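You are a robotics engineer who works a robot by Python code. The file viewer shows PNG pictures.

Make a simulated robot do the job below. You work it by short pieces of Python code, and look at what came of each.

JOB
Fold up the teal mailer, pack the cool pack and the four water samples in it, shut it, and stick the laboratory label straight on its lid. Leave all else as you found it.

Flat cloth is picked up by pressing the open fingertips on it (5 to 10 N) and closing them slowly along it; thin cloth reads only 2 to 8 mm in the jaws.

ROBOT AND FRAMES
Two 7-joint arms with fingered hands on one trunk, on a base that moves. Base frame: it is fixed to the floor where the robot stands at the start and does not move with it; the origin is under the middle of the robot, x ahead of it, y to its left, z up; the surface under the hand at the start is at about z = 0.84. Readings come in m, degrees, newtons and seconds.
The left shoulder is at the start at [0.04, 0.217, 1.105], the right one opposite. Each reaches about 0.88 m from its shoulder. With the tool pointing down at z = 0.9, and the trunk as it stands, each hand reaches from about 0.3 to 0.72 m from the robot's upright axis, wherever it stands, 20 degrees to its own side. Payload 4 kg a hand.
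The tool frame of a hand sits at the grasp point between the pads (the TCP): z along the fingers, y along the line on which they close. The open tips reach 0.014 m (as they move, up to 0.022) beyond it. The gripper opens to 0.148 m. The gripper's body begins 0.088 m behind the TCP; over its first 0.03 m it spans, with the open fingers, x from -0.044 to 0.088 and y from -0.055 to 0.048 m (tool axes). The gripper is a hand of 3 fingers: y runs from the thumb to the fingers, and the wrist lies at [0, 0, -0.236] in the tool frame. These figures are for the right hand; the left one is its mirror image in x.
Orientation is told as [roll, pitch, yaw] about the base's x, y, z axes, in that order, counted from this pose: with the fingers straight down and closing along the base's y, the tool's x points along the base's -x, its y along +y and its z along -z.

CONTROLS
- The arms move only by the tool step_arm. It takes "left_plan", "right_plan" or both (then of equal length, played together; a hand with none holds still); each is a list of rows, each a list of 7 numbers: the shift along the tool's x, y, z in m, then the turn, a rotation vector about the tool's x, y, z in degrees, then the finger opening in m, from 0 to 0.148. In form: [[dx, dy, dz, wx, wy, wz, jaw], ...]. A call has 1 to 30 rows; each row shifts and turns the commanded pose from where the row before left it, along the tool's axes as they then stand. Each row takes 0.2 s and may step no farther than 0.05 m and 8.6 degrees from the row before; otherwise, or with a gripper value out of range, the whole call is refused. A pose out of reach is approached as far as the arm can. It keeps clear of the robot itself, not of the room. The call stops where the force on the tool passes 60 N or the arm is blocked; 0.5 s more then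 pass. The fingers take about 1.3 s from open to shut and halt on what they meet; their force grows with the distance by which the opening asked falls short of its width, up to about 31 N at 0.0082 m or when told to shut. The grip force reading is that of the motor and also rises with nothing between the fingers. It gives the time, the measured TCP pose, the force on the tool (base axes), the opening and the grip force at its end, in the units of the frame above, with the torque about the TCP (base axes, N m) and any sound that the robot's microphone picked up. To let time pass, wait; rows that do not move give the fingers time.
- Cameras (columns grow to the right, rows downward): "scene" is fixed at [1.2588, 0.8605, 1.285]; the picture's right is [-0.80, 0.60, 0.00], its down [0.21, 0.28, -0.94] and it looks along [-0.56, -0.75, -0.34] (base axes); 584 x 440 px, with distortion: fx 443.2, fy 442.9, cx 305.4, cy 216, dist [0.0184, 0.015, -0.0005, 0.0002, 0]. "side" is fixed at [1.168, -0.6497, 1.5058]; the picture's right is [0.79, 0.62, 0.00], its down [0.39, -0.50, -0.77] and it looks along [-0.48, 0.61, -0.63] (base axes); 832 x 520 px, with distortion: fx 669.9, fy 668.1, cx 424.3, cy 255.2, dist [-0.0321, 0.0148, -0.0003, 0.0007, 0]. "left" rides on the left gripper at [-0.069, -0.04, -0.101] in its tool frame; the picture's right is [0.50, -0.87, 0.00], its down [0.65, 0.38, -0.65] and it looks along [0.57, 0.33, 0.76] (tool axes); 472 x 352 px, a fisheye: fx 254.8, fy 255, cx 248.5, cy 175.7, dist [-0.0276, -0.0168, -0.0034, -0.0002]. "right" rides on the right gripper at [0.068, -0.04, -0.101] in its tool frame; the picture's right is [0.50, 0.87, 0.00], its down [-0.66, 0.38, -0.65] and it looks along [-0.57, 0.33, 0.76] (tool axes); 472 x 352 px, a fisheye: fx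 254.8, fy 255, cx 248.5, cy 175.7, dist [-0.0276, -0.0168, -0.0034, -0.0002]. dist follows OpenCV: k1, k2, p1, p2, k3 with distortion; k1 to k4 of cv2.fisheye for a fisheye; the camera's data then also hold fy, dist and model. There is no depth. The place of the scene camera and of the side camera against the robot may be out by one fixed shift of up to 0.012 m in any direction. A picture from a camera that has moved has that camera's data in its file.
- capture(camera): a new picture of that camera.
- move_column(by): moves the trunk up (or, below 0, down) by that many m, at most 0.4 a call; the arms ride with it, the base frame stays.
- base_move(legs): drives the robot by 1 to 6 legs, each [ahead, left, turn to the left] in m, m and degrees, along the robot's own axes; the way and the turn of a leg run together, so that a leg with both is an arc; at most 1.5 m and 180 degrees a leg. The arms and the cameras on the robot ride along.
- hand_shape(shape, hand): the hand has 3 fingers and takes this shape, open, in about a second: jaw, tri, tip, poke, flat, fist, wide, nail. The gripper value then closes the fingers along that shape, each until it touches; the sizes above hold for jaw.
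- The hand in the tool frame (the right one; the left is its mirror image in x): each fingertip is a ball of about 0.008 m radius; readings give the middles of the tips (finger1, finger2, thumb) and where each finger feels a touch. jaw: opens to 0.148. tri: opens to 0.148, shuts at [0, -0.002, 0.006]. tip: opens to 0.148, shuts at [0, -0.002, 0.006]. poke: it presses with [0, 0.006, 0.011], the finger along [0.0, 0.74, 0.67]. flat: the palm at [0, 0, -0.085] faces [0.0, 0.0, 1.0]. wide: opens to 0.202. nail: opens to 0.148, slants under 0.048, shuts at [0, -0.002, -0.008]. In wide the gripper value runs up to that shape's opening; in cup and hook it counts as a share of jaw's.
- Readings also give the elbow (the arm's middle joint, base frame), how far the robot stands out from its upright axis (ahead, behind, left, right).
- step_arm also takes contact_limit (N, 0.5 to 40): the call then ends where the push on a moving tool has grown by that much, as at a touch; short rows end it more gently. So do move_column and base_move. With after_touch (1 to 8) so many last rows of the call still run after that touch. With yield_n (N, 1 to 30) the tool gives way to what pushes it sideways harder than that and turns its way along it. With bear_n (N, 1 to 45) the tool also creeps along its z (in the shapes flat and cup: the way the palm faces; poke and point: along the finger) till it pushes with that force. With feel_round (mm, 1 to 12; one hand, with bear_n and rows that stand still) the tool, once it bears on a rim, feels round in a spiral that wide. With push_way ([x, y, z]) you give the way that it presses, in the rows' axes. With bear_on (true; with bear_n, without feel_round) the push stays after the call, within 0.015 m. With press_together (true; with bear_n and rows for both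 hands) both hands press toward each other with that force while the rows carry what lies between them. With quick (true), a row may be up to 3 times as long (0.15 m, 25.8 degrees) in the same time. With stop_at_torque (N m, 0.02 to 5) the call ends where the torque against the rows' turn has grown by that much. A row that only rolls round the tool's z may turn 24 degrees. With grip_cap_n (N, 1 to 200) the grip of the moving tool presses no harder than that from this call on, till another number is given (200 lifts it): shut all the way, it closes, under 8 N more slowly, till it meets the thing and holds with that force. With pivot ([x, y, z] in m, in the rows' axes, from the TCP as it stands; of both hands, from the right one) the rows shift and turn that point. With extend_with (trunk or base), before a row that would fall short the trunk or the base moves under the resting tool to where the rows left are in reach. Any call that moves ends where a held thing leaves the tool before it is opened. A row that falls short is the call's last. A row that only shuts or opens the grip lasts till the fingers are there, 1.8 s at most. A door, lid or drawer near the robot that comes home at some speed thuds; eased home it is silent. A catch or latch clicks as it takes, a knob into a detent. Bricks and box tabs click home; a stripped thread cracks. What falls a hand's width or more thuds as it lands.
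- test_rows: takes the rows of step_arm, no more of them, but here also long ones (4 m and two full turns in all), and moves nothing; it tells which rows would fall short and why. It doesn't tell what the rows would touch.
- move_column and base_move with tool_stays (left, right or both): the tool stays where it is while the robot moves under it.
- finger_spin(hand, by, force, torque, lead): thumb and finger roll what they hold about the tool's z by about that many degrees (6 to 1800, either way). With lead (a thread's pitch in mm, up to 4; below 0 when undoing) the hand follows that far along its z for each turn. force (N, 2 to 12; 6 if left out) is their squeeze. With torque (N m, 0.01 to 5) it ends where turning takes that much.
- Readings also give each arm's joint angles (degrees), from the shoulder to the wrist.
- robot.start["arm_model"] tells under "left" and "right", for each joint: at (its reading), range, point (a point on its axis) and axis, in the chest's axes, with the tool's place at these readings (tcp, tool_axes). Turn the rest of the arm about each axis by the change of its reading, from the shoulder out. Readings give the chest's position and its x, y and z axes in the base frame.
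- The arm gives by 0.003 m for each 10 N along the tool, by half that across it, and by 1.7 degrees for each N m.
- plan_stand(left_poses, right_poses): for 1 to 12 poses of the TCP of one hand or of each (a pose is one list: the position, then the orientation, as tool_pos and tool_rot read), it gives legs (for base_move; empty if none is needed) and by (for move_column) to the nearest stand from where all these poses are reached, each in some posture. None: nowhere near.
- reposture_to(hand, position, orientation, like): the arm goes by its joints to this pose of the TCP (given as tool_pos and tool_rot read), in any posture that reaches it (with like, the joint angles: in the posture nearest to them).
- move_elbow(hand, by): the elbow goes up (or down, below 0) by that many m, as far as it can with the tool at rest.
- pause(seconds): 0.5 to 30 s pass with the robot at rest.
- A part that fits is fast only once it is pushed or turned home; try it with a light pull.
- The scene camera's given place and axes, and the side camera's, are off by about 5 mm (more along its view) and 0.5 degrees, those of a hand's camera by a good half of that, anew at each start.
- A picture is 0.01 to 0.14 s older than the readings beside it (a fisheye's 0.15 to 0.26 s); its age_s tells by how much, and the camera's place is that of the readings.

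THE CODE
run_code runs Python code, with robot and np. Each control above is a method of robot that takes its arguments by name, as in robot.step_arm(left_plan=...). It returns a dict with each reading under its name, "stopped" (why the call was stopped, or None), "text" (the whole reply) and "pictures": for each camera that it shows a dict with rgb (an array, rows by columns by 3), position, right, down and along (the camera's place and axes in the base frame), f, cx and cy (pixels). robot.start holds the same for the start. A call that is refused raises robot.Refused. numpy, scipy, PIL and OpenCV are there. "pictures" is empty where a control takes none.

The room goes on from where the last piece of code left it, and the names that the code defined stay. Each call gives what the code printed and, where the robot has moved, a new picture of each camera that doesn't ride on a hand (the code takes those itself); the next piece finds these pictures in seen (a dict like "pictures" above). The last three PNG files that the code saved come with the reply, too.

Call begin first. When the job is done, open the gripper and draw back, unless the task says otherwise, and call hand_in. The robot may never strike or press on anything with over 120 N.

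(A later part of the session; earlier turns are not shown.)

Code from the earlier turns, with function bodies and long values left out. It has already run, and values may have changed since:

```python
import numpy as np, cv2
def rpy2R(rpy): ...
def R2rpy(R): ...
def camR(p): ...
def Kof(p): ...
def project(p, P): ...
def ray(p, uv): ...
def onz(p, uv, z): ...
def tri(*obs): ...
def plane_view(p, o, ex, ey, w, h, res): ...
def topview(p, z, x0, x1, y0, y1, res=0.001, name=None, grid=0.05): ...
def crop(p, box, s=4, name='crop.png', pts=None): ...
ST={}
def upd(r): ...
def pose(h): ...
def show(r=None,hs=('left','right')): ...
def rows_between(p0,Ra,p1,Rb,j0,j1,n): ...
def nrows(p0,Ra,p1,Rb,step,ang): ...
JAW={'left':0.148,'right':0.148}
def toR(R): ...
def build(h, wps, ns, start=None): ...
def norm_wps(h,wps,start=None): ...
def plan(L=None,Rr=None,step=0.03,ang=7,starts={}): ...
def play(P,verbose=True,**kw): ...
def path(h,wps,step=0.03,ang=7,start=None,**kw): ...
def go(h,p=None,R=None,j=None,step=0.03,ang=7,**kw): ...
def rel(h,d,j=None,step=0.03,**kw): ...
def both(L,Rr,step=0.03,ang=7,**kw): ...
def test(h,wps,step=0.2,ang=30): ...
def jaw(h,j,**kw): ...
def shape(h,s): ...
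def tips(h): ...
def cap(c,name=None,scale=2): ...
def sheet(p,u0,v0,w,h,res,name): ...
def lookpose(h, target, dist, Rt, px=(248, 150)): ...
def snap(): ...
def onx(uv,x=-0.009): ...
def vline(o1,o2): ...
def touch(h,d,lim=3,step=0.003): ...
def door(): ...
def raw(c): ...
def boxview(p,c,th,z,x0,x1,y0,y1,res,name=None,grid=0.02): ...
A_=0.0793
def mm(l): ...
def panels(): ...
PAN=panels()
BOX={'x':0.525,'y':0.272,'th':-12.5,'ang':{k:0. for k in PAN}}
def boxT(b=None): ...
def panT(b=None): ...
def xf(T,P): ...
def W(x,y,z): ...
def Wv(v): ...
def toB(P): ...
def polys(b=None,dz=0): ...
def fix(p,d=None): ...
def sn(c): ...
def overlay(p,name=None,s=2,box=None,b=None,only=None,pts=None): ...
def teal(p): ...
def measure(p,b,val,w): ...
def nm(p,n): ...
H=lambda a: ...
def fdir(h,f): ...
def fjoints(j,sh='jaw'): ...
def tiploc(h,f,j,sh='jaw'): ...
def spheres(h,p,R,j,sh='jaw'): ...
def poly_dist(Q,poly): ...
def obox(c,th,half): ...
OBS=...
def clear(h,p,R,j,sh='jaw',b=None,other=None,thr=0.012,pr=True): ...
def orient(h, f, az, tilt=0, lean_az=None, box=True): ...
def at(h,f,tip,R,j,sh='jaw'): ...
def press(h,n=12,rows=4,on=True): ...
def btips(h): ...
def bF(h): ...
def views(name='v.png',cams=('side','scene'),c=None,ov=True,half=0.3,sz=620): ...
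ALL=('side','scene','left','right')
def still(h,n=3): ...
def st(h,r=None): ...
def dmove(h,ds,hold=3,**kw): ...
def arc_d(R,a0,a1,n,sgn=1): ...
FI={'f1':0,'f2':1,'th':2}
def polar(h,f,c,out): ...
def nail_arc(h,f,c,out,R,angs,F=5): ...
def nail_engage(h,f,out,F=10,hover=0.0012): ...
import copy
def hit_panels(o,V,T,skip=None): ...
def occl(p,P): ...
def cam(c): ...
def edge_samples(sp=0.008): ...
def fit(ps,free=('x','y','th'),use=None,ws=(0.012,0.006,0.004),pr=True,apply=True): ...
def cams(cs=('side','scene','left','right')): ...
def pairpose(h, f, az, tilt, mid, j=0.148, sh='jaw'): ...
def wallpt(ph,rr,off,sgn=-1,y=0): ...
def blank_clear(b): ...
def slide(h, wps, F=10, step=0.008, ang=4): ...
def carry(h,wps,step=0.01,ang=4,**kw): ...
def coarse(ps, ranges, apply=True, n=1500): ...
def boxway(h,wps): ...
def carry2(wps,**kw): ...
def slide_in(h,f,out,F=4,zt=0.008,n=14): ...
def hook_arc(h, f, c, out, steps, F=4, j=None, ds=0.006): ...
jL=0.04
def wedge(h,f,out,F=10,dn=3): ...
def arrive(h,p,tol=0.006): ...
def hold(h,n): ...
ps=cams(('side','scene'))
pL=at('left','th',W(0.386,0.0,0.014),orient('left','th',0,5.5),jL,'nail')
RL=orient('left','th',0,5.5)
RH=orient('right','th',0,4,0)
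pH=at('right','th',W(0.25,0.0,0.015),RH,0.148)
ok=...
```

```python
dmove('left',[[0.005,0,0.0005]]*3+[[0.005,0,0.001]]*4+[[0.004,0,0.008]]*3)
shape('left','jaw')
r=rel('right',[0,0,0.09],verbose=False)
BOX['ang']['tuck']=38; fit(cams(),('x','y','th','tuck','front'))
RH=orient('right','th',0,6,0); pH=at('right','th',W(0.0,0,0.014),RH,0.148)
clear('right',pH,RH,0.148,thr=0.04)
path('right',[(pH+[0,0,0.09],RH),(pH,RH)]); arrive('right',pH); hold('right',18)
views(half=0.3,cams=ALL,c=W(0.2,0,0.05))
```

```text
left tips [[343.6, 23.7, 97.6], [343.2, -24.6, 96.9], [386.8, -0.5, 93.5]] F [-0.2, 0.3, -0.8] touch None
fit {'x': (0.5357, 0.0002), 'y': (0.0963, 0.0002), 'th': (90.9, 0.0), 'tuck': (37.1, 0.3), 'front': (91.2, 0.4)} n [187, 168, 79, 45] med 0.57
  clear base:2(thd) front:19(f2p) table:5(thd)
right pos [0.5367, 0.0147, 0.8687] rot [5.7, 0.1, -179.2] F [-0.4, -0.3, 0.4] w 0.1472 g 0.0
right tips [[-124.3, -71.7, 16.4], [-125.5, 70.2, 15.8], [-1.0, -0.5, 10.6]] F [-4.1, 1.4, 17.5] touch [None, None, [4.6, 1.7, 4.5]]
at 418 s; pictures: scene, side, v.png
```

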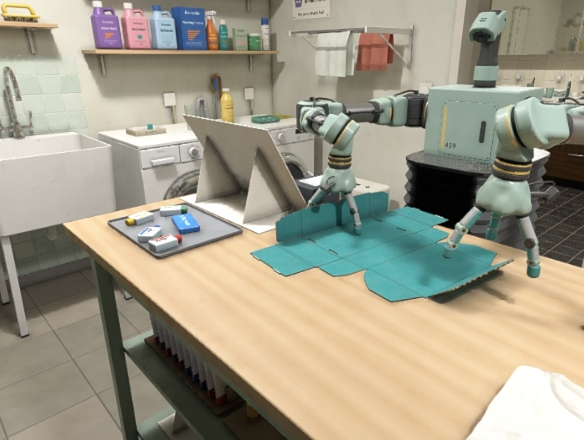

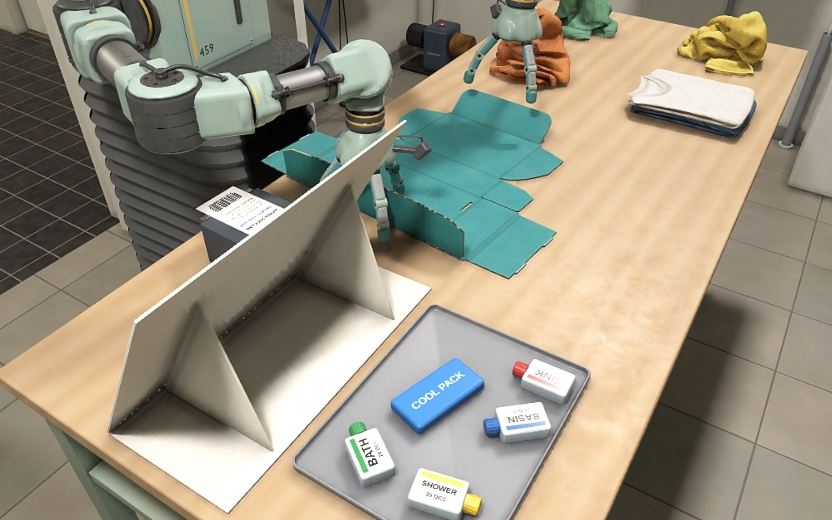

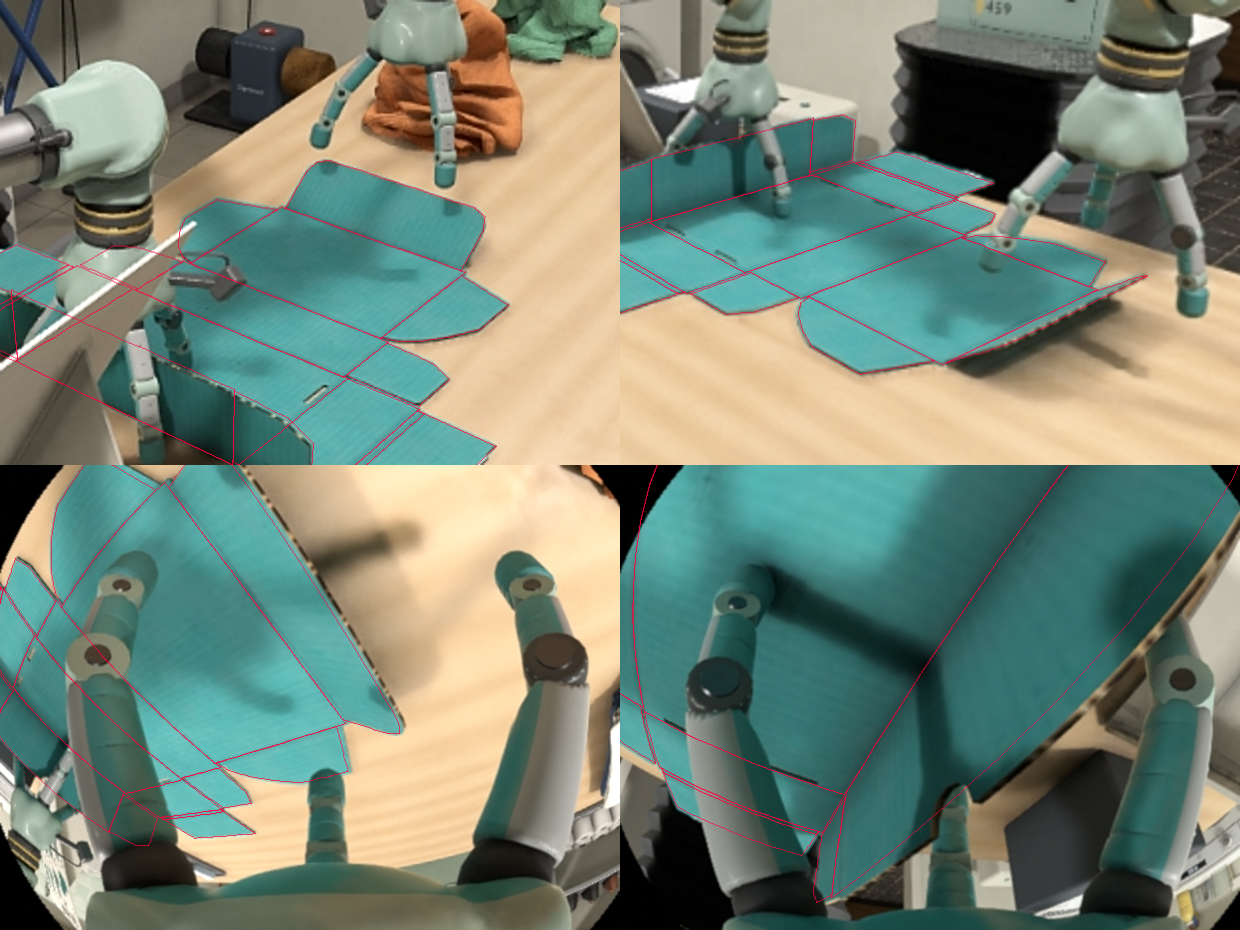

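```python
def withang(**kw): b=copy.deepcopy(BOX); b['ang'].update(kw); return b
def ppt(panel,xy,b=None,dz=0): return xf(panT(b)[panel],[xy[0],xy[1],dz])[0]
RH=orient('right','th',0,5,0); pH=at('right','th',W(-0.022,0,0.014),RH,0.148); oth=(pH-[0,0,0.005],orient('right','th',0,3,0),0.148,'jaw')
def tuckpose(ph,lid,tilt,tk=39):
    b=withang(back=ph,lid=lid,tuck=tk); R=orient('left','th',180,tilt,0); return ppt('tuck',(0.352,0),b)-R@[0,0,0.006],R,b
seq=[(0,0,42,37),(8,6,36,38),(18,12,22,39),(30,12,10,39),(45,12,0,39),(60,12,-10,39),(75,12,-20,39),(85,12,-28,39),(92,12,-32,39)]
for s in seq:
    p_,R_,b_=tuckpose(*s); print(s,np.round(toB(p_),3),R2rpy(R_).round(0),end=''); clear('left',p_,R_,0.028 if s[0]==0 else 0.003,b=b_,other=oth)
    print('      holder',end=''); clear('right',*oth,b=b_,other=False,thr=0.03)
p_,R_,b_=tuckpose(*seq[0]); pre=p_-R_@[0,0,0.05]
test('left',[(pre+[0,0,0.05],R_)]+[tuckpose(*s)[:2] for s in seq],ang=45)
```

```text
(0, 0, 42, 37) [[0.347 0.    0.034]] [-42.   0.   1.]  clear tuck:0(f1d)
      holder  clear base:0(thd) front:22(thp) table:3(thd) ebase:25(f1d)
(8, 6, 36, 38) [[0.333 0.    0.09 ]] [-36.   0.   1.]  clear tuck:-7(f1d)
      holder  clear base:0(thd) front:22(thp) table:3(thd) ebase:25(f1d)
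(18, 12, 22, 39) [[ 0.301 -0.     0.149]] [-22.   0.   1.]  clear tuck:-7(f2d)
      holder  clear base:0(thd) front:22(thp) table:3(thd) ebase:25(f1d)
(30, 12, 10, 39) [[0.265 0.    0.192]] [-10.   0.   1.]  clear tuck:-7(f1d)
      holder  clear base:0(thd) front:22(thp) table:3(thd) ebase:25(f1d)
(45, 12, 0, 39) [[0.21  0.    0.234]] [0. 0. 1.]  clear tuck:-7(f1d)
      holder  clear base:0(thd) front:22(thp) table:3(thd) ebase:25(f1d)
(60, 12, -10, 39) [[0.146 0.    0.26 ]] [10.  0.  1.]  clear tuck:-7(f1d)
      holder  clear base:0(thd) front:22(thp) table:3(thd) ebase:25(f1d)
(75, 12, -20, 39) [[0.077 0.    0.268]] [20.  0.  1.]  clear tuck:-7(f1d)
      holder  clear base:0(thd) front:22(thp) table:3(thd) ebase:25(f1d)
(85, 12, -28, 39) [[ 0.031 -0.     0.264]] [28.  0.  1.]  clear tuck:-7(f1d) other:2(thp/wrist)
      holder  clear base:0(thd) front:22(thp) table:3(thd) ebase:25(f1d)
(92, 12, -32, 39) [[-0.     0.     0.256]] [32.  0.  1.]  clear tuck:-7(f1d) other:-33(thp/wrist)
      holder  clear base:0(thd) front:22(thp) tuck:21(wrist) table:3(thd) ebase:25(f1d)
left test: left hand would fall short: row 4, 5, 6, 7, 8, 9, 10, 11, 12, 13 (row 4: joint 6, 7 at its end (1 is at the shoulder); short by 0.004 m and 23.0 degrees; no clear posture reaches the last pose from here; it does with the base 0.1 m ahead and 0.0 to the left; with extend_with the robot looks for a place from which the rows are in reach)
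left fingertips at the last pose, as now bent (base frame): [[0.606, 0.134, 1.111], [0.464, 0.132, 1.111], [0.537, 0.029, 1.045]]
at 418 s; pictures: scene, side
```

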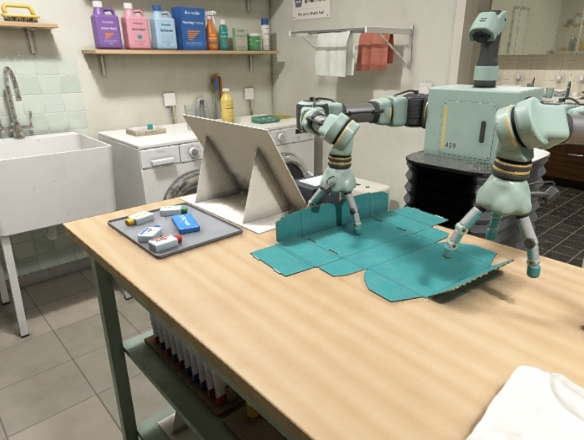

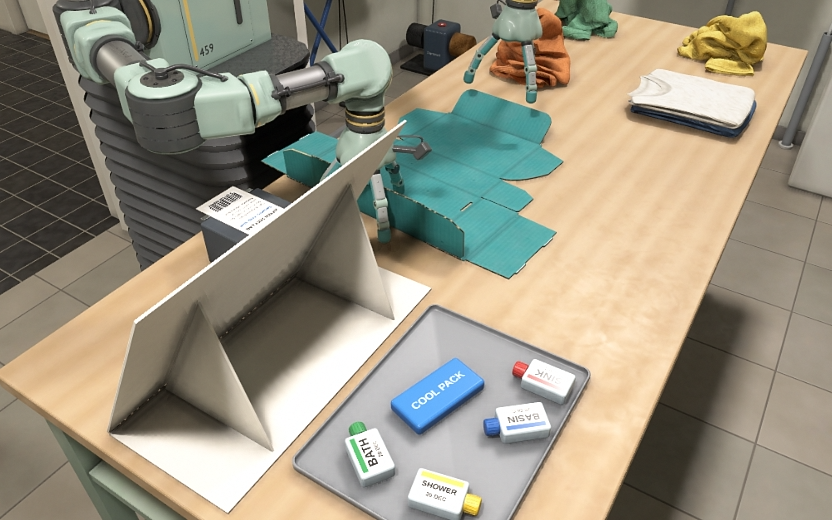

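```python
r=rel('right',[0,0,0.008],verbose=False); go('right',pH,RH); arrive('right',pH); hold('right',26)
p_,R_,b_=tuckpose(*seq[0]); pre=p_-R_@[0,0,0.045]
up=pose('left')[0]+[0,0,0.05]
path('left',[(up,None,0.06),(up+[0,0.02,0],[0,0,90],0.03),(pre+[0,0,0.05],R_,0.03)],ang=8); print(door())
test('left',[(pre,R_)]+[tuckpose(*s)[:2] for s in seq[:7]],ang=45)
fit(cams(),('x','y','th','tuck'))
p_,R_,b_=tuckpose(*seq[0]); pre=p_-R_@[0,0,0.045]
go('left',pre,R_); arrive('left',pre); r=go('left',p_,step=0.01); st('left',r)
r=jaw('left',0.0,grip_cap_n=12); st('left',r)
views(half=0.3,cams=ALL,c=W(0.25,0,0.05))
```

```text
right_touch [None, None, [0.0014, -0.0867, 0.0125]]
right pos [0.5375, -0.0074, 0.8641] rot [6.0, -0.2, -179.4] F [0.2, 1.5, 3.2] w 0.1472 g 0.0
right tips [[-147.3, -72.0, 15.3], [-148.2, 69.9, 15.2], [-23.5, -0.3, 10.8]] F [-3.9, 3.6, 25.8] touch [None, None, [-18.5, 0.3, 4.5]]
   right_touch [None, None, [-0.0007, -0.0894, 0.0126]]
left pos [0.5306, 0.4738, 0.956] rot [-42.0, -0.3, 0.8] F [-0.3, -0.4, 0.6] w 0.0301 g 0.1
0.13
left test: every row is in reach
left fingertips at the last pose, as now bent (base frame): [[0.554, 0.186, 1.105], [0.514, 0.185, 1.105], [0.535, 0.153, 1.093]]
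fit {'x': (0.5352, 0.0002), 'y': (0.096, 0.0002), 'th': (90.8, 0.0), 'tuck': (38.9, 0.2)} n [167, 185, 61, 13] med 0.65
   right_touch [None, None, [-0.0009, -0.0883, 0.0115]]
left pos [0.5292, 0.4728, 0.9062] rot [-41.6, 0.0, 0.8] F [0.8, -0.3, 0.3] w 0.0301 g 0.0
   right_touch [None, None, [-0.0011, -0.0891, 0.0112]]
left pos [0.5312, 0.4428, 0.8733] rot [-41.5, 0.1, 0.8] F [-1.0, 0.2, 0.5] w 0.0301 g 0.1
left tips [[351.6, -20.1, 22.1], [352.0, 18.4, 21.1], [324.6, -0.6, 44.6]] F [0.2, 1.0, 0.5] touch None
   left_touch [[-0.004, 0.0011, 0.0052], [0.0029, 0.001, 0.0046], [-0.0007, -0.005, 0.0072]]
   right_touch [None, None, [-0.0004, -0.0887, 0.0105]]
left pos [0.531, 0.4427, 0.8734] rot [-41.7, 0.1, 0.8] F [-1.0, -1.0, 0.6] w 0.0014 g 12.2
left tips [[346.9, -6.9, 26.6], [346.0, 5.7, 26.5], [334.9, -1.0, 35.9]] F [-1.0, 1.0, 0.6] touch [[344.1, -4.7, 29.4], [344.4, 2.2, 29.9], [338.2, -1.4, 31.9]]
at 432 s; pictures: scene, side, v.png
```

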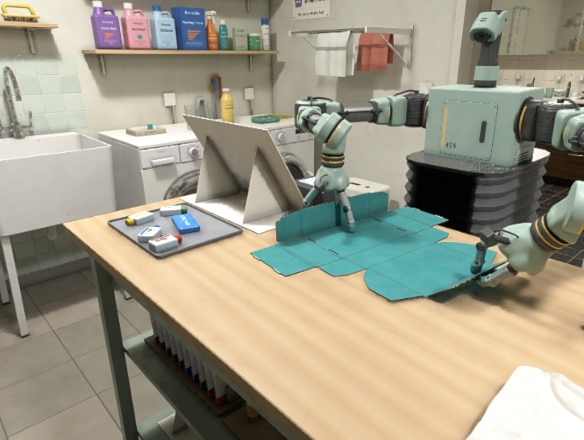

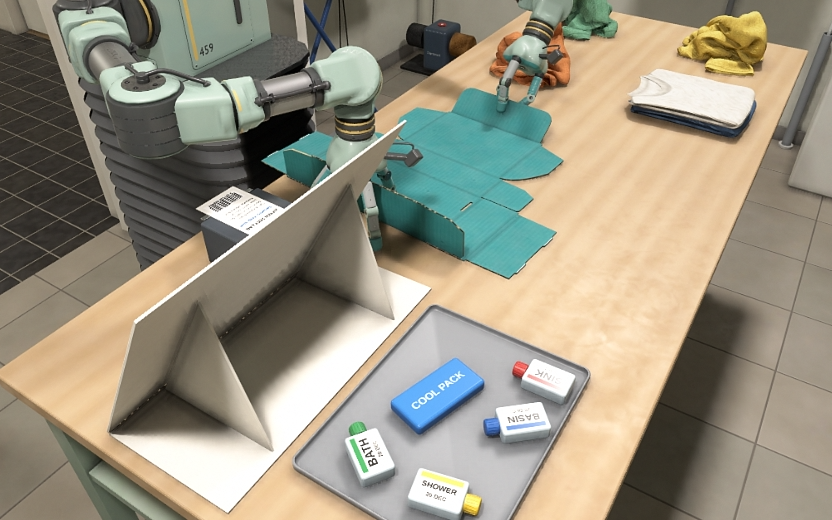

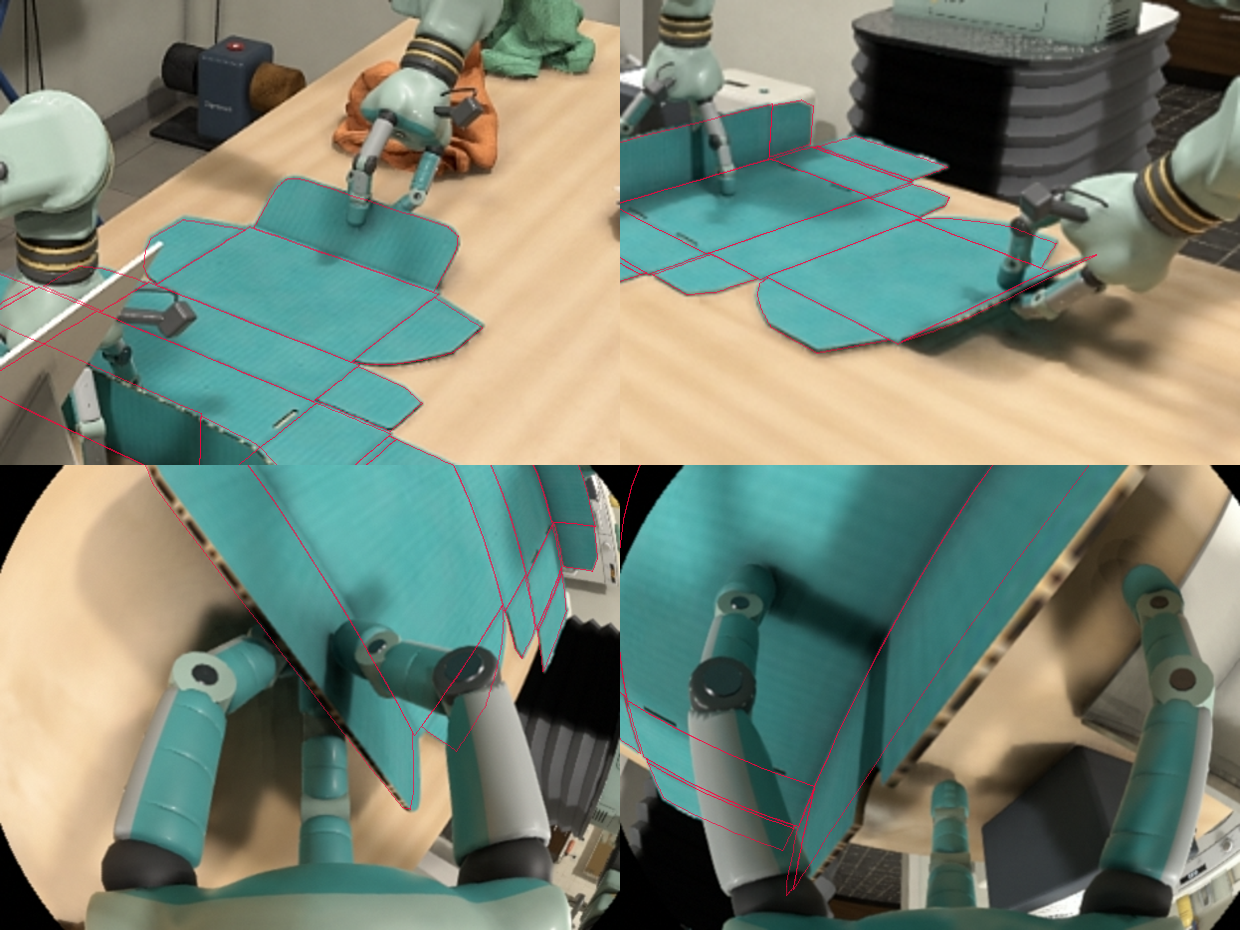

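```python
for s in seq[1:5]:
    r=path('left',[tuckpose(*s)[:2]],step=0.012,ang=4,verbose=False); st('left',r)
BOX['ang'].update(back=45,lid=12,tuck=39)
fit(cams(),('x','y','th','back','lid','tuck'))
views(half=0.33,cams=ALL,c=W(0.1,0,0.1))
```

```text
left tips [[331.6, -5.1, 81.9], [332.1, 6.0, 81.3], [321.3, 0.9, 88.8]] F [0.2, -2.7, -1.1] touch [None, None, [324.9, 2.2, 85.7]]
left tips [[301.3, -6.7, 143.9], [301.9, 4.4, 143.5], [289.7, -0.8, 148.3]] F [-1.0, 2.2, -1.4] touch [None, None, [294.1, -0.8, 146.6]]
left tips [[267.7, -6.3, 185.7], [268.4, 4.8, 185.4], [255.4, -0.3, 187.4]] F [0.6, -0.7, -2.7] touch [None, None, [259.7, 0.1, 186.4]]
left tips [[214.2, -7.0, 227.0], [214.9, 4.1, 226.8], [201.8, -1.1, 226.6]] F [-0.2, 1.4, -0.7] touch [None, None, [206.8, -1.0, 227.0]]
fit {'x': (0.5357, 0.0002), 'y': (0.0969, 0.0002), 'th': (90.6, 0.0), 'back': (44.0, 0.6), 'lid': (14.8, 1.0), 'tuck': (39.6, 0.8)} n [155, 103, 55, 12] med 0.46
at 438 s; pictures: scene, side, v.png
```

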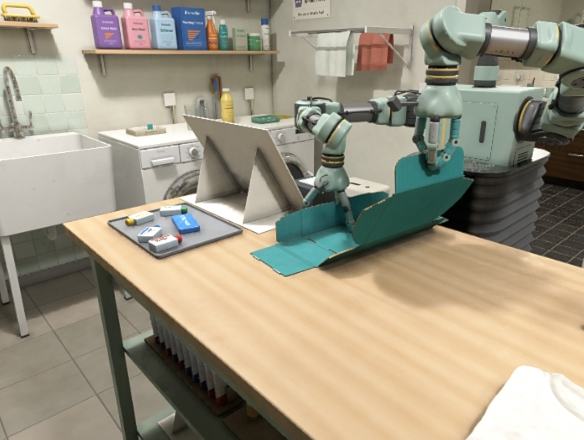

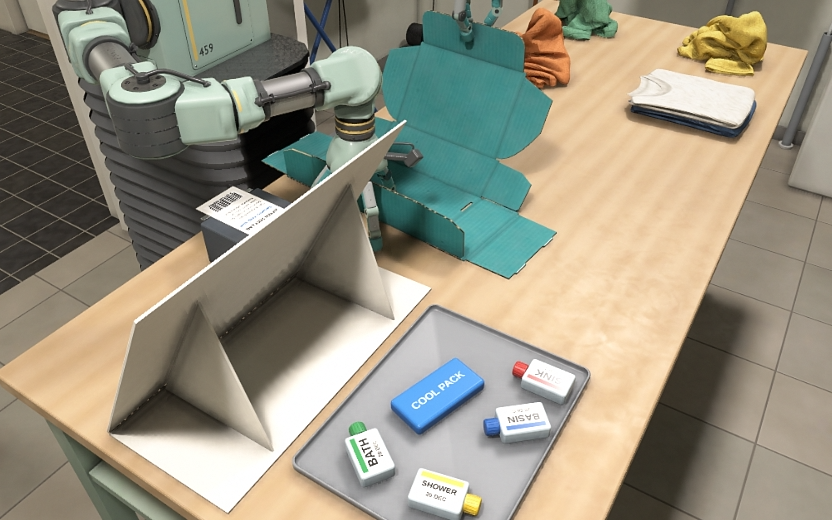

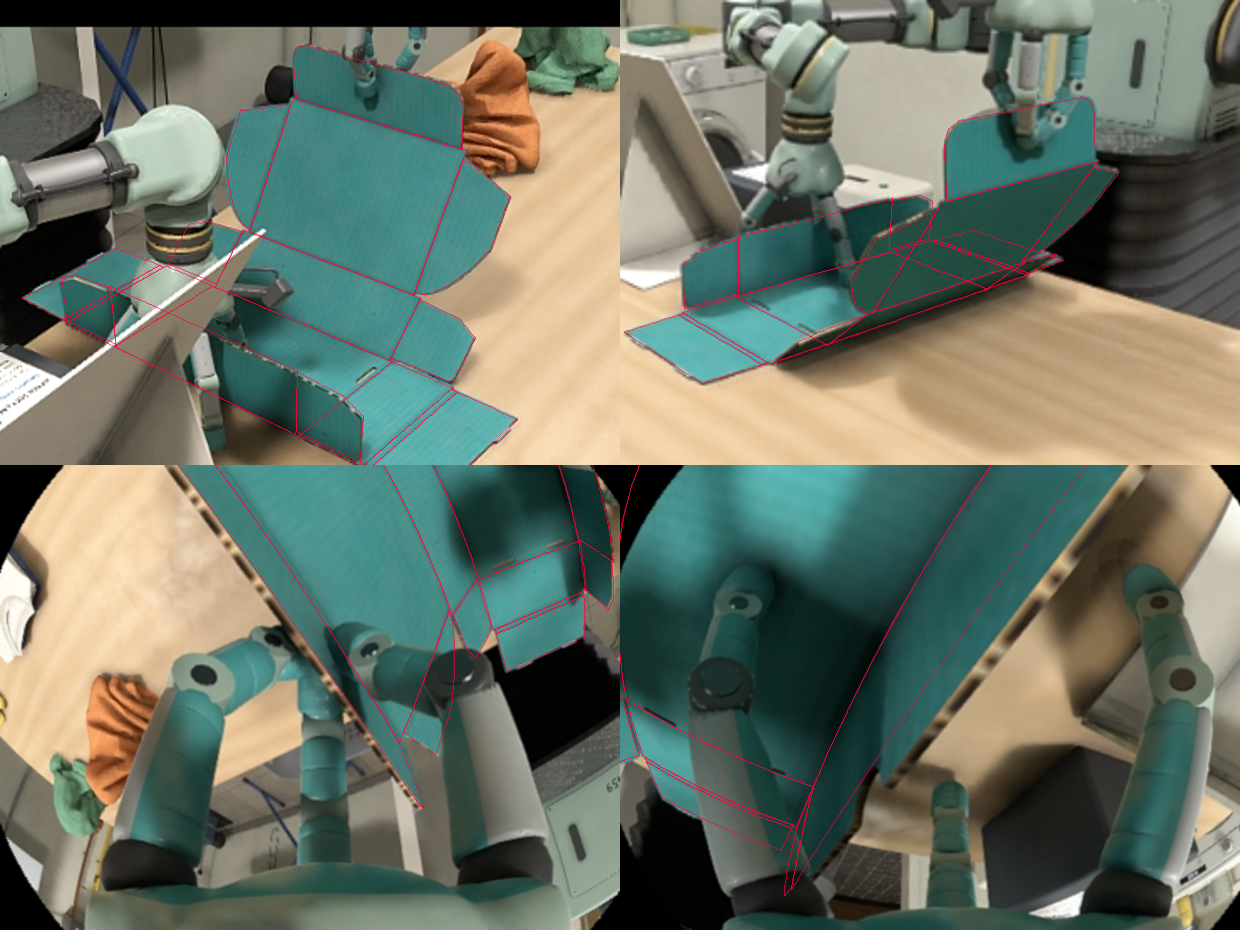

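```python
for s in [(60,12,-6,39),(72,11,-10,39),(82,10,-13,38)]:
    p_,R_,b_=tuckpose(*s); o=clear('left',p_,R_,0.003,b=b_)
    if o['other'][0]<0.012: break
    r=path('left',[(p_,R_)],step=0.012,ang=4,verbose=False); st('left',r); BOX['ang'].update(back=s[0],lid=s[1],tuck=s[3])
fit(cams(),('x','y','th','back','lid','tuck'))
r=path('left',[tuckpose(*s)[:2] for s in [(70,6,-8,38),(58,2,-2,38),(50,-1,3,38)]],step=0.012,ang=4,verbose=False); st('left',r)
jaw('left',0.05); p_,R_=pose('left'); go('left',p_-R_@[0,0,0.05])
BOX['ang'].update(back=50,lid=-1,tuck=38); fit(cams(),('x','y','th','back','lid','tuck'),ws=(0.02,0.012,0.006,0.004))
views(half=0.33,cams=ALL,c=W(0.1,0,0.1))
```

```text
clear tuck:-7(f1d)
left tips [[151.8, -5.2, 256.7], [151.8, 6.3, 256.1], [136.5, 1.6, 254.7]] F [1.1, 1.6, -1.1] touch [None, None, [142.0, 1.5, 255.9]]
  clear tuck:-7(f1d)
left tips [[99.1, -5.2, 265.7], [99.1, 6.3, 265.3], [84.3, 1.4, 262.1]] F [1.8, 3.2, 1.3] touch [None, None, [88.5, 1.3, 263.7]]
  clear tuck:-7(f1d) other:42(thp/wrist)
left tips [[60.1, -4.8, 265.1], [60.1, 6.7, 264.6], [44.7, 2.0, 259.5]] F [1.3, 7.1, 3.9] touch [None, [57.6, 4.8, 258.9], [49.1, 1.6, 262.2]]
fit {'x': (0.5355, 0.0002), 'y': (0.0966, 0.0002), 'th': (90.7, 0.1), 'back': (78.2, 0.8), 'lid': (19.0, 1.1), 'tuck': (29.1, 0.8)} n [141, 183, 27, 11] med 0.43
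left tips [[233.6, -9.8, 217.8], [233.6, 2.0, 217.5], [221.1, -3.1, 217.7]] F [0.5, 3.3, 1.0] touch [None, None, [226.3, -3.3, 218.1]]
   right_touch [None, None, [-0.0017, -0.0889, 0.0108]]
left pos [0.5366, 0.3276, 1.0621] rot [-3.3, -0.3, 0.6] F [-0.9, 0.0, -0.6] w 0.05 g 0.0
   right_touch [None, None, [-0.001, -0.0895, 0.011]]
left pos [0.5367, 0.3298, 1.1109] rot [-3.3, -0.3, 0.6] F [-0.2, 0.2, 1.0] w 0.0507 g 0.0
fit {'x': (0.537, 0.0002), 'y': (0.0971, 0.0002), 'th': (90.2, 0.1), 'back': (42.2, 1.0), 'lid': (3.8, 1.5), 'tuck': (39.5, 0.7)} n [162, 115, 46, 11] med 0.49
at 449 s; pictures: scene, side, v.png
```

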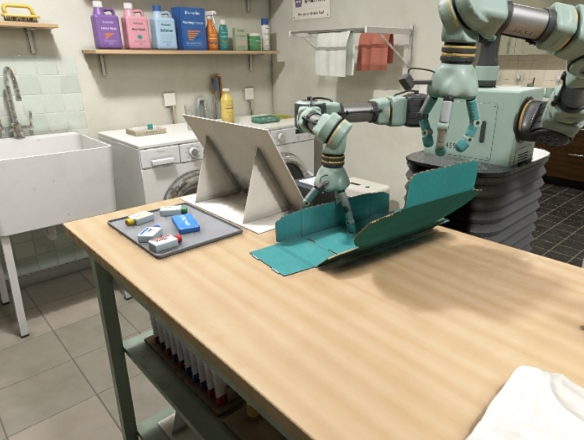

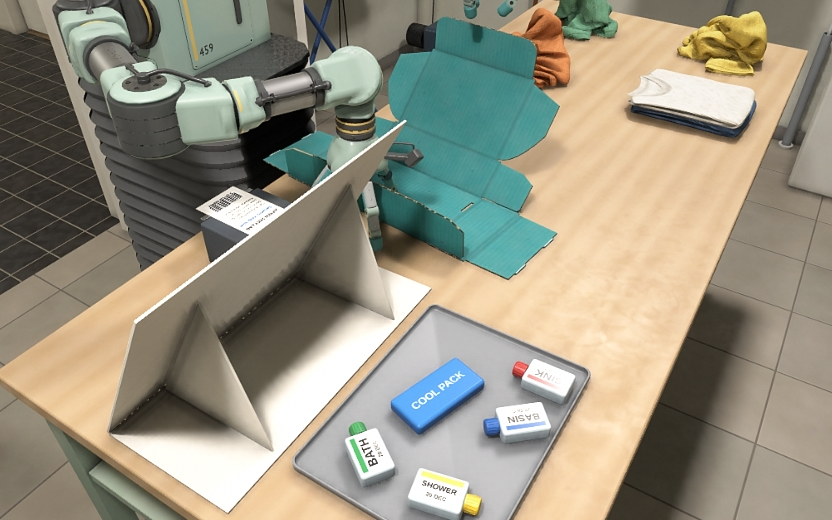

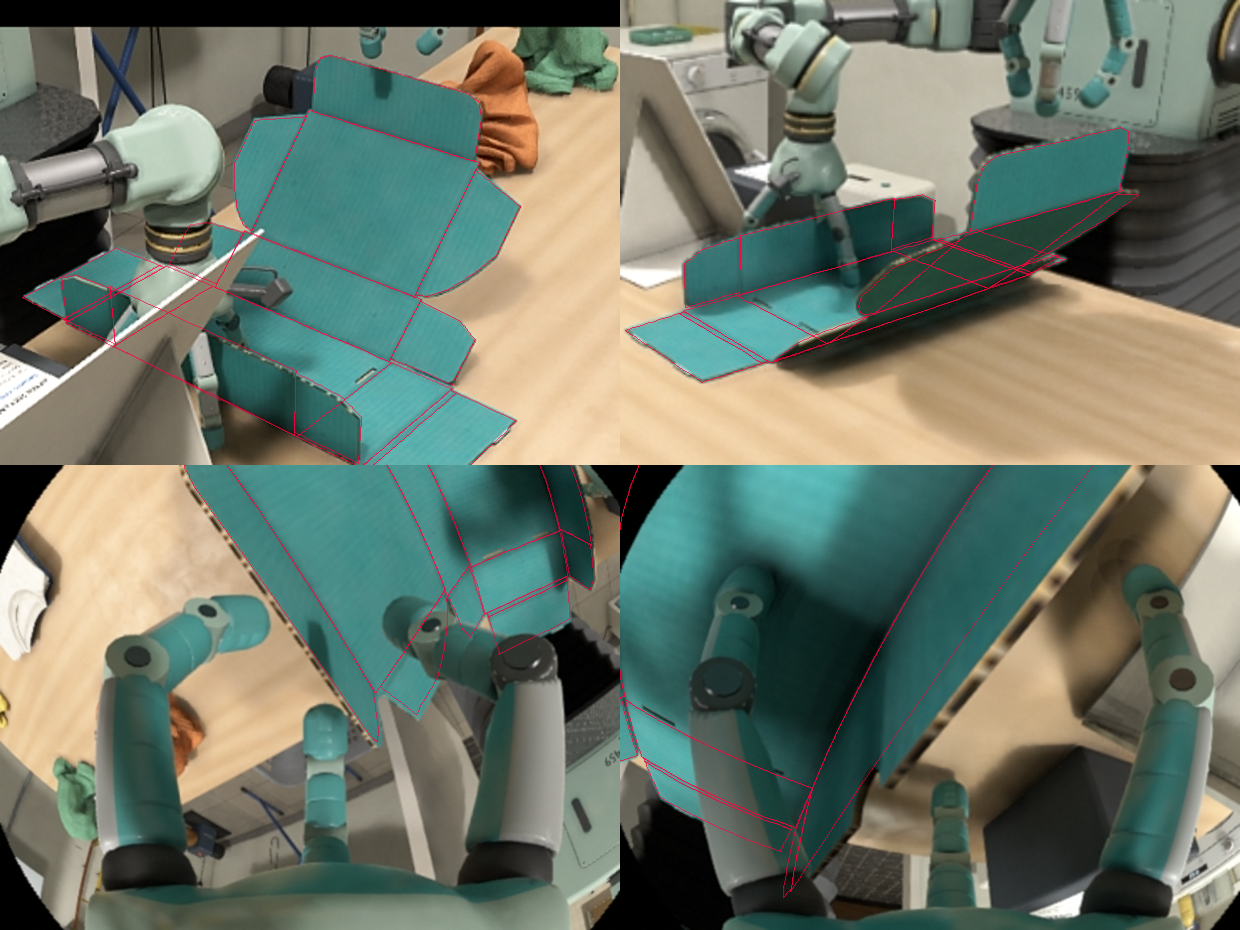

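```python
import scipy.optimize as so
def mind(h,p,R,j,sh,Ts,skip=(),skipf=None,obs=True):
    P,r,n=spheres(h,p,R,j,sh); best=(9,'')
    for T in Ts:
        for k,Ti in T.items():
            d=poly_dist(xf(Ti,P),PAN[k][3])-r
            if k in skip: d=np.where(np.char.startswith(n,skipf),9,d)
            i=d.argmin()
            if d[i]<best[0]: best=(d[i],k+':'+n[i])
    if obs:
        for k,(Ti,hf) in OBS.items():
            q=np.abs(xf(Ti,P))-hf; d=np.linalg.norm(np.maximum(q,0),axis=1)+np.minimum(q.max(1),0)-r
            if k in skip: d=np.where(np.char.startswith(n,skipf),9,d)
            i=d.argmin()
            if d[i]<best[0]: best=(d[i],k+':'+n[i])
    return best
def invT(b,only=None): return {k:np.linalg.inv(v) for k,v in panT(b).items() if only is None or k in only}
Ts=[invT(withang(back=130,lid=7))]+[invT(withang(back=a,lid=7),('back','lid','tuck','dustL','dustR','beL','beR')) for a in (118,)]
for f in ('th','f1','f2'):
    def cst(x,pr=False):
        R=orient('right',f,x[2],x[3],x[4]); p=at('right',f,W(x[0],x[1],0.011),R,0.148)
        m=mind('right',p,R,0.148,'jaw',Ts,('base','table','sideL','feL'),f+'d')
        if pr: print(f,np.round(x,3),m,R2rpy(R).round(0),p)
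        return -min(m[0],0.012)-0.15*x[0]
    s=so.differential_evolution(cst,[(-0.05,0.03),(0.0,0.112),(-100,10),(0,30),(-180,180)],maxiter=25,popsize=10,polish=False,seed=0); cst(s.x,True)
```

```text
th [  0.03    0.1   -97.306  27.755 -30.616] (np.float64(-0.009398492602213971), 'back:thm') [12. 25. 86.] [0.3588 0.1424 0.8708]
f1 [  0.03    0.092 -95.869  22.351 -60.216] (np.float64(-0.00913739364412862), 'lid:f1p') [   2.  -22. -156.] [0.3695 0.1382 0.8813]
f2 [  0.029   0.093 -97.568  24.948 -62.289] (np.float64(-0.008894236521952136), 'lid:f2p') [-23.  10. -39.] [0.3707 0.1406 0.8841]
at 449 s; pictures: none, as the robot has not moved
```

```python
for f,X in (('th',-0.02),('th',-0.035),('f2',-0.035)):
    def cst(x,pr=False):
        R=orient('right',f,x[1],x[2],x[3]); p=at('right',f,W(X,x[0],0.011),R,0.148)
        m=mind('right',p,R,0.148,'jaw',Ts,('base','table','sideL'),f+'d')
        if pr: print(f,X,np.round(x,3),m,R2rpy(R).round(0),p)
        return -min(m[0],0.015)+0.00005*x[2]
    s=so.differential_evolution(cst,[(0.0,0.108),(-110,10),(0,30),(-180,180)],maxiter=25,popsize=10,polish=False,seed=0); cst(s.x,True)
```

```text
th -0.02 [   0.016 -109.311   21.648  -39.593] (np.float64(-0.01138941239820228), 'lid:thp') [ 8. 20. 72.] [0.4461 0.1071 0.8665]
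th -0.035 [  0.107 -16.538   9.548  98.468] (np.float64(0.0037420394380132966), 'table:f2d') [ -4.   9. 163.] [ 0.4065 -0.0171  0.8506]
f2 -0.035 [  0.108 -33.042  29.795  78.761] (np.float64(0.010227526213993528), 'dustL:palm') [-19. -23.  31.] [ 0.3857 -0.0075  0.8405]
at 449 s; pictures: none, as the robot has not moved
```

```python
def backpush(ph,lever,tilt,Y=0,f='th',lid=0):
    b=withang(back=ph,lid=4+lid); q=ppt('back' if lever<0.073 else 'lid',(A_+lever,Y),b,-0.0095); R=orient('left',f,180,tilt,0)
    return at('left',f,q,R,0.148),R,b
seqA=[(36,0.145,42),(46,0.135,38,0,'th',3),(58,0.12,30,0,'th',8),(70,0.10,20,0,'th',6),(82,0.085,12,0,'th',3),(92,0.065,6),(101,0.062,4)]
for s in seqA:
    p_,R_,b_=backpush(*s); print(s,np.round(p_,3),end=''); clear('left',p_,R_,0.148,b=b_); print('       holder',end=''); clear('right',*pose('right'),0.148,b=b_,other=False,thr=0.02)
p0,R0_,_=backpush(*seqA[0])
pre=p0+Wv([0.09,0,0.0]); pre2=p0+Wv([0.12,0,0.12])
for q in (pre,pre2,(pre+pre2)/2): clear('left',q,R0_,0.148,thr=0.03)
test('left',[(pose('left')[0]+[0,0.12,0],),(pre2,R0_),(pre,)]+[backpush(*s)[:2] for s in seqA],ang=45)
```

```text
(36, 0.145, 42) [0.536 0.362 0.872]  clear lid:-4(thm) table:-8(f1d)
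       holder  clear base:-2(thd) front:19(thp) table:1(thd)
(46, 0.135, 38, 0, 'th', 3) [0.536 0.34  0.891]  clear lid:-1(thd)
       holder  clear base:-2(thd) front:19(thp) table:1(thd)
(58, 0.12, 30, 0, 'th', 8) [0.536 0.314 0.908]  clear lid:-1(thd)
       holder  clear base:-2(thd) front:19(thp) table:1(thd)
(70, 0.1, 20, 0, 'th', 6) [0.536 0.294 0.912]  clear lid:-1(thd)
       holder  clear base:-2(thd) front:19(thp) table:1(thd)
(82, 0.085, 12, 0, 'th', 3) [0.536 0.278 0.914]  clear back:5(thd) lid:-1(thd)
       holder  clear base:-2(thd) front:19(thp) table:1(thd)
(92, 0.065, 6) [0.536 0.266 0.904]  clear back:-1(thd) lid:1(thd)
       holder  clear base:-2(thd) front:19(thp) table:1(thd)
(101, 0.062, 4) [0.536 0.256 0.904]  clear back:-1(thd) lid:2(thd)
       holder  clear base:-2(thd) front:19(thp) tuck:10(wrist) table:1(thd)
  clear table:-8(f1d)
  clear 
  clear 
left test: every row is in reach
left fingertips at the last pose, as now bent (base frame): [[0.564, 0.272, 0.898], [0.507, 0.273, 0.898], [0.535, 0.223, 0.901]]
at 449 s; pictures: scene, side
```

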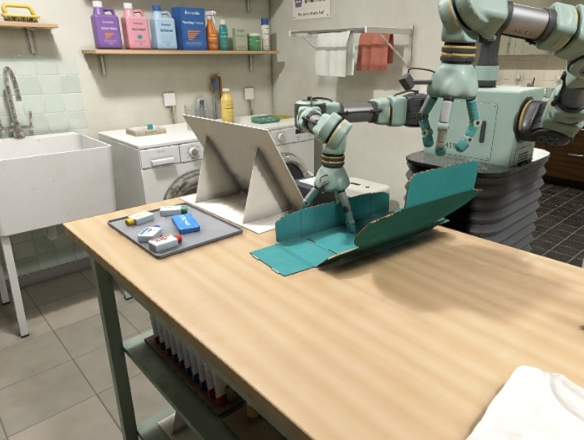

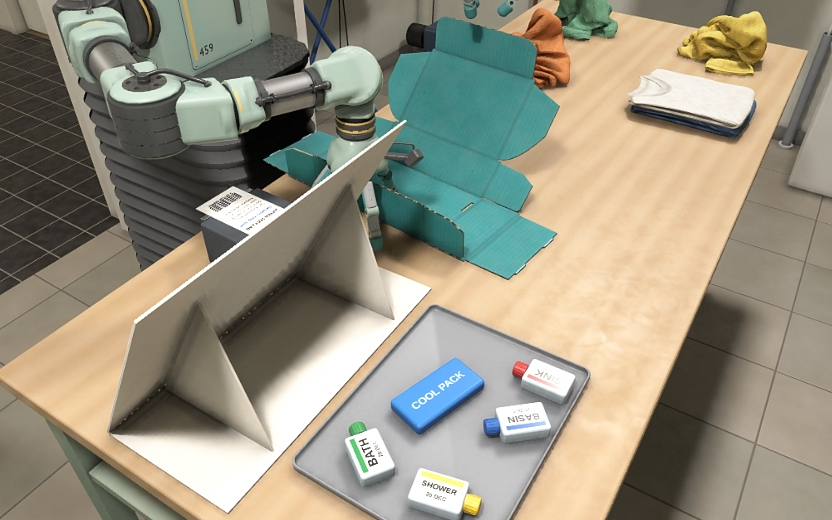

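```python
seqA[0]=(41,0.147,39)
p0,R0_,_=backpush(*seqA[0]); clear('left',p0,R0_,0.148)
pre=p0+Wv([0.07,0,0.0]); pre2=p0+Wv([0.12,0,0.12])
path('left',[(pose('left')[0]+[0,0.12,0],None,0.148),(pre2,R0_),(pre,)]); arrive('left',pre); print(door())
go('left',p0,step=0.015)
for s in seqA[1:]:
    r=path('left',[backpush(*s)[:2]],step=0.008,ang=3,verbose=False); st('left',r)
BOX['ang'].update(back=100,lid=5); fit(cams(),('x','y','th','back','lid','tuck'),ws=(0.02,0.012,0.006,0.004))
views(half=0.33,cams=ALL,c=W(0.05,0,0.1))
```

```text
clear lid:0(thm) table:9(f1d)
   right_touch [None, None, [-0.0005, -0.0898, 0.0111]]
left pos [0.5353, 0.4286, 0.8887] rot [-38.8, 0.2, 0.3] F [0.0, 0.1, 0.2] w 0.1478 g 0.1
0.13
   right_touch [None, None, [-0.001, -0.0893, 0.0108]]
left pos [0.5354, 0.358, 0.8873] rot [-38.7, 0.2, 0.3] F [-0.1, -0.6, 0.1] w 0.1478 g 0.0
left tips [[272.4, -71.3, 23.2], [271.4, 71.2, 22.9], [176.7, -0.1, 98.6]] F [0.5, 0.7, -0.5] touch [None, None, [170.3, -0.7, 104.1]]
left tips [[248.7, -70.0, 43.8], [248.5, 72.5, 43.6], [142.0, 1.0, 105.2]] F [0.5, -0.3, -0.2] touch [None, None, [134.5, 1.0, 108.5]]
left tips [[233.2, -70.4, 52.5], [233.0, 72.1, 52.0], [117.4, 0.7, 94.3]] F [2.5, -0.0, 0.2] touch [None, None, [110.5, 0.4, 96.4]]
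left tips [[219.8, -70.3, 60.4], [219.6, 72.2, 60.3], [99.2, 0.7, 85.7]] F [4.0, 0.4, 0.6] touch [None, None, [91.7, 2.6, 82.4]]
left tips [[207.7, -71.8, 57.5], [207.3, 70.7, 57.2], [78.3, -0.8, 78.6]] F [0.2, 1.9, 8.1] touch [None, None, [70.4, 3.9, 73.9]]
left tips [[195.8, -70.8, 59.8], [195.4, 71.7, 59.5], [66.9, -0.7, 75.6]] F [-1.7, 0.9, 20.0] touch [None, None, [59.6, 5.8, 71.2]]
fit {'x': (0.5369, 0.0002), 'y': (0.0975, 0.0001), 'th': (90.0, 0.1), 'back': (109.5, 0.4), 'lid': (-1.4, 0.6), 'tuck': (33.7, 0.6)} n [121, 145, 42, 11] med 0.44
at 461 s; pictures: scene, side, v.png
```

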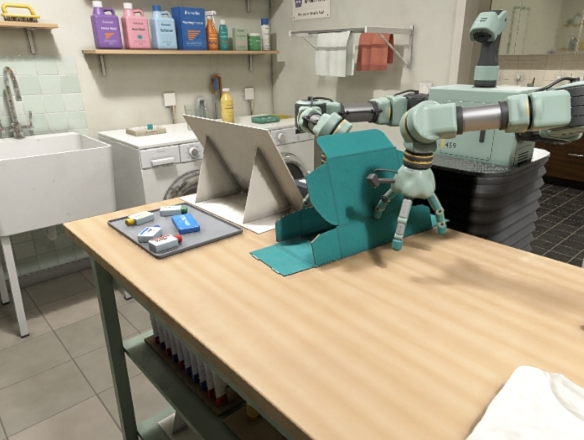

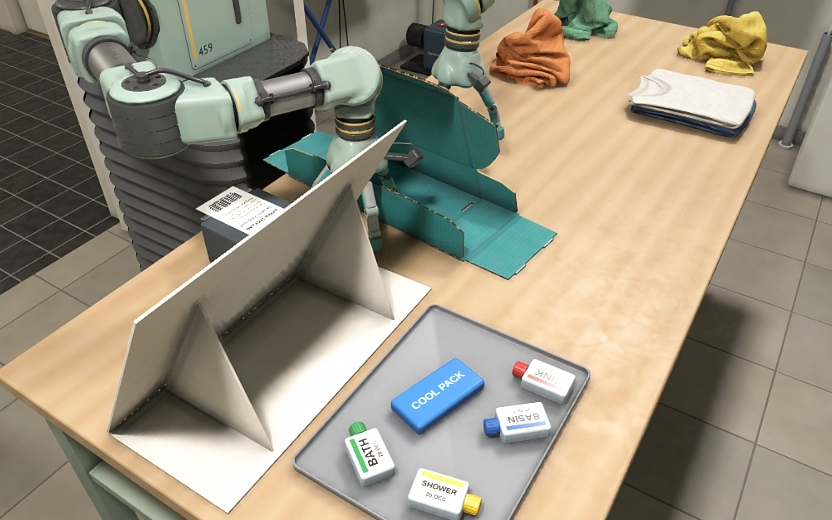

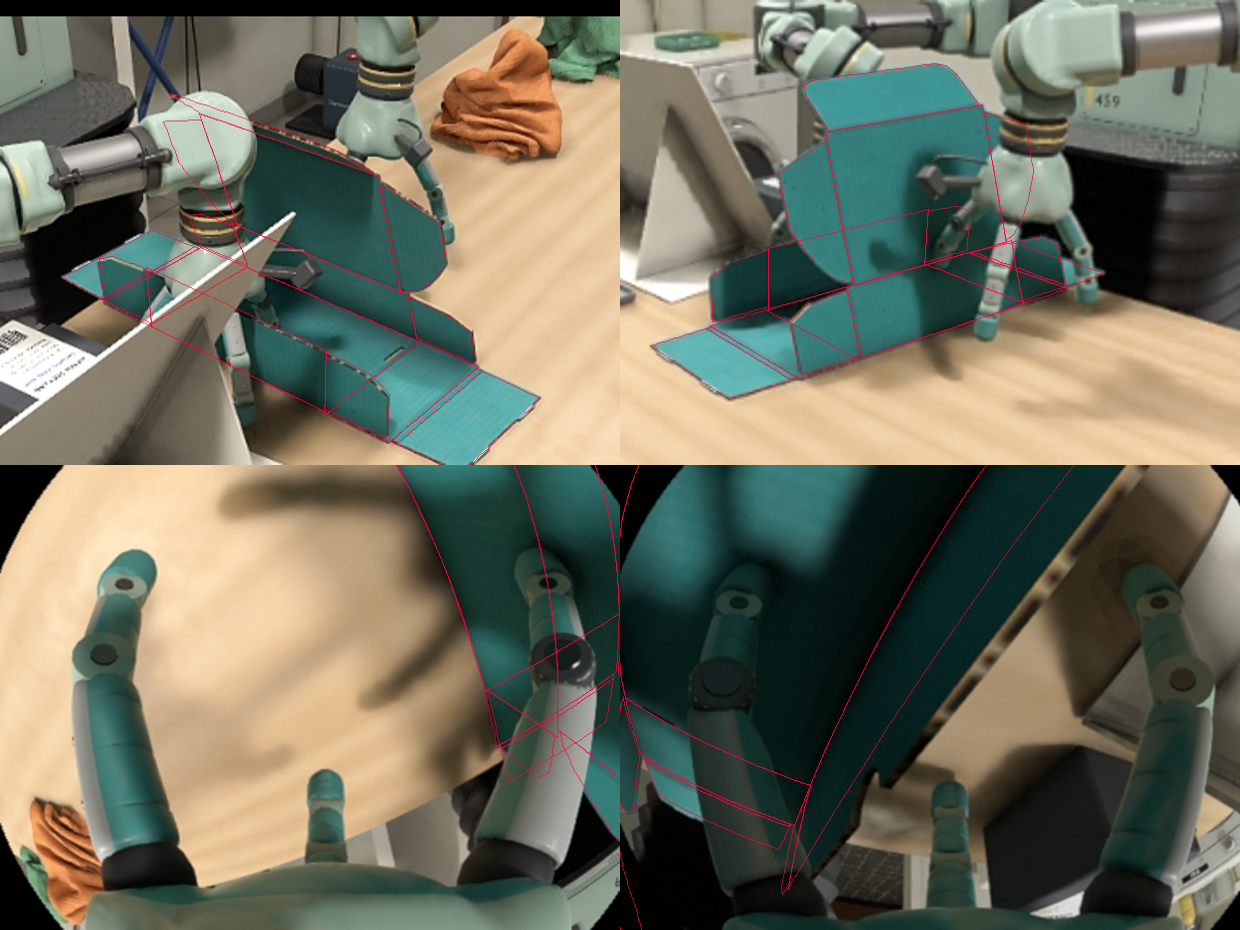

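```python
dmove('left',[[0.002,0,0.004]]*3+[[0.006,0,0.001]]*9)
BOX['ang'].update(back=74,lid=4,tuck=38); fit(cams(),('x','y','th','back','lid','tuck'),ws=(0.02,0.012,0.006,0.004))
print(BOX['ang'])
Ts=[invT(withang(back=130,lid=5))]+[invT(withang(back=a,lid=5),('back','lid','tuck','dustL','dustR','beL','beR')) for a in (118,)]
for f,X in (('th',-0.035),('th',-0.042),('f2',-0.04)):
    def cst(x,pr=False):
        R=orient('right',f,x[1],x[2],x[3]); p=at('right',f,W(X,x[0],0.011),R,0.148)
        m=mind('right',p,R,0.148,'jaw',Ts,('base','table','sideL'),f+'d')
        if pr: print(f,X,np.round(x,3),m,R2rpy(R).round(0),p,toB([p+R@tiploc('right',g,0.148) for g in FI]).round(3).tolist())
        return -min(m[0],0.015)+0.00005*x[2]
    s=so.differential_evolution(cst,[(0.06,0.108),(-70,10),(0,18),(0,200)],maxiter=25,popsize=10,polish=False,seed=0); cst(s.x,True)
```

```text
left tips [[259.6, -69.1, 74.8], [258.5, 73.4, 75.0], [135.4, 0.5, 79.3]] F [0.5, 0.6, 0.8] touch None
fit {'x': (0.5368, 0.0002), 'y': (0.0978, 0.0002), 'th': (90.0, 0.1), 'back': (66.7, 1.2), 'lid': (2.4, 1.8), 'tuck': (37.7, 0.8)} n [148, 127, 14] med 0.39
{'base': 0.0, 'front': np.float64(91.21894826920408), 'back': np.float64(66.6723840944741), 'lid': np.float64(2.4090844776158296), 'tuck': np.float64(37.68074877640104), 'feL': 0.0, 'beL': 0.0, 'sideL': 0.0, 'spL': 0.0, 'inL': 0.0, 'dustL': 0.0, 'feR': 0.0, 'beR': 0.0, 'sideR': 0, 'spR': 0.0, 'inR': 0.0, 'dustR': 0.0}
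th -0.035 [  0.108 -22.966  15.153  88.228] (np.float64(0.006973243869546453), 'dustL:palm') [ -6.  14. 156.] [ 0.3964 -0.0128  0.8484] [[-0.176, 0.091, 0.017], [-0.121, 0.217, -0.018], [-0.035, 0.108, 0.011]]
th -0.042 [  0.107 -35.691  17.986  79.22 ] (np.float64(0.006019955148284621), 'dustL:palm') [ -8.  16. 143.] [ 0.3821 -0.0109  0.8454] [[-0.183, 0.121, 0.015], [-0.102, 0.231, -0.025], [-0.042, 0.107, 0.011]]
f2 -0.04 [  0.107 -20.029  17.084  78.586] (np.float64(0.006148061988111471), 'feL:f2p') [-14. -11.  41.] [ 0.4001 -0.0192  0.8525] [[-0.132, 0.212, -0.015], [-0.04, 0.107, 0.011], [-0.179, 0.085, 0.026]]
at 464 s; pictures: scene, side
```

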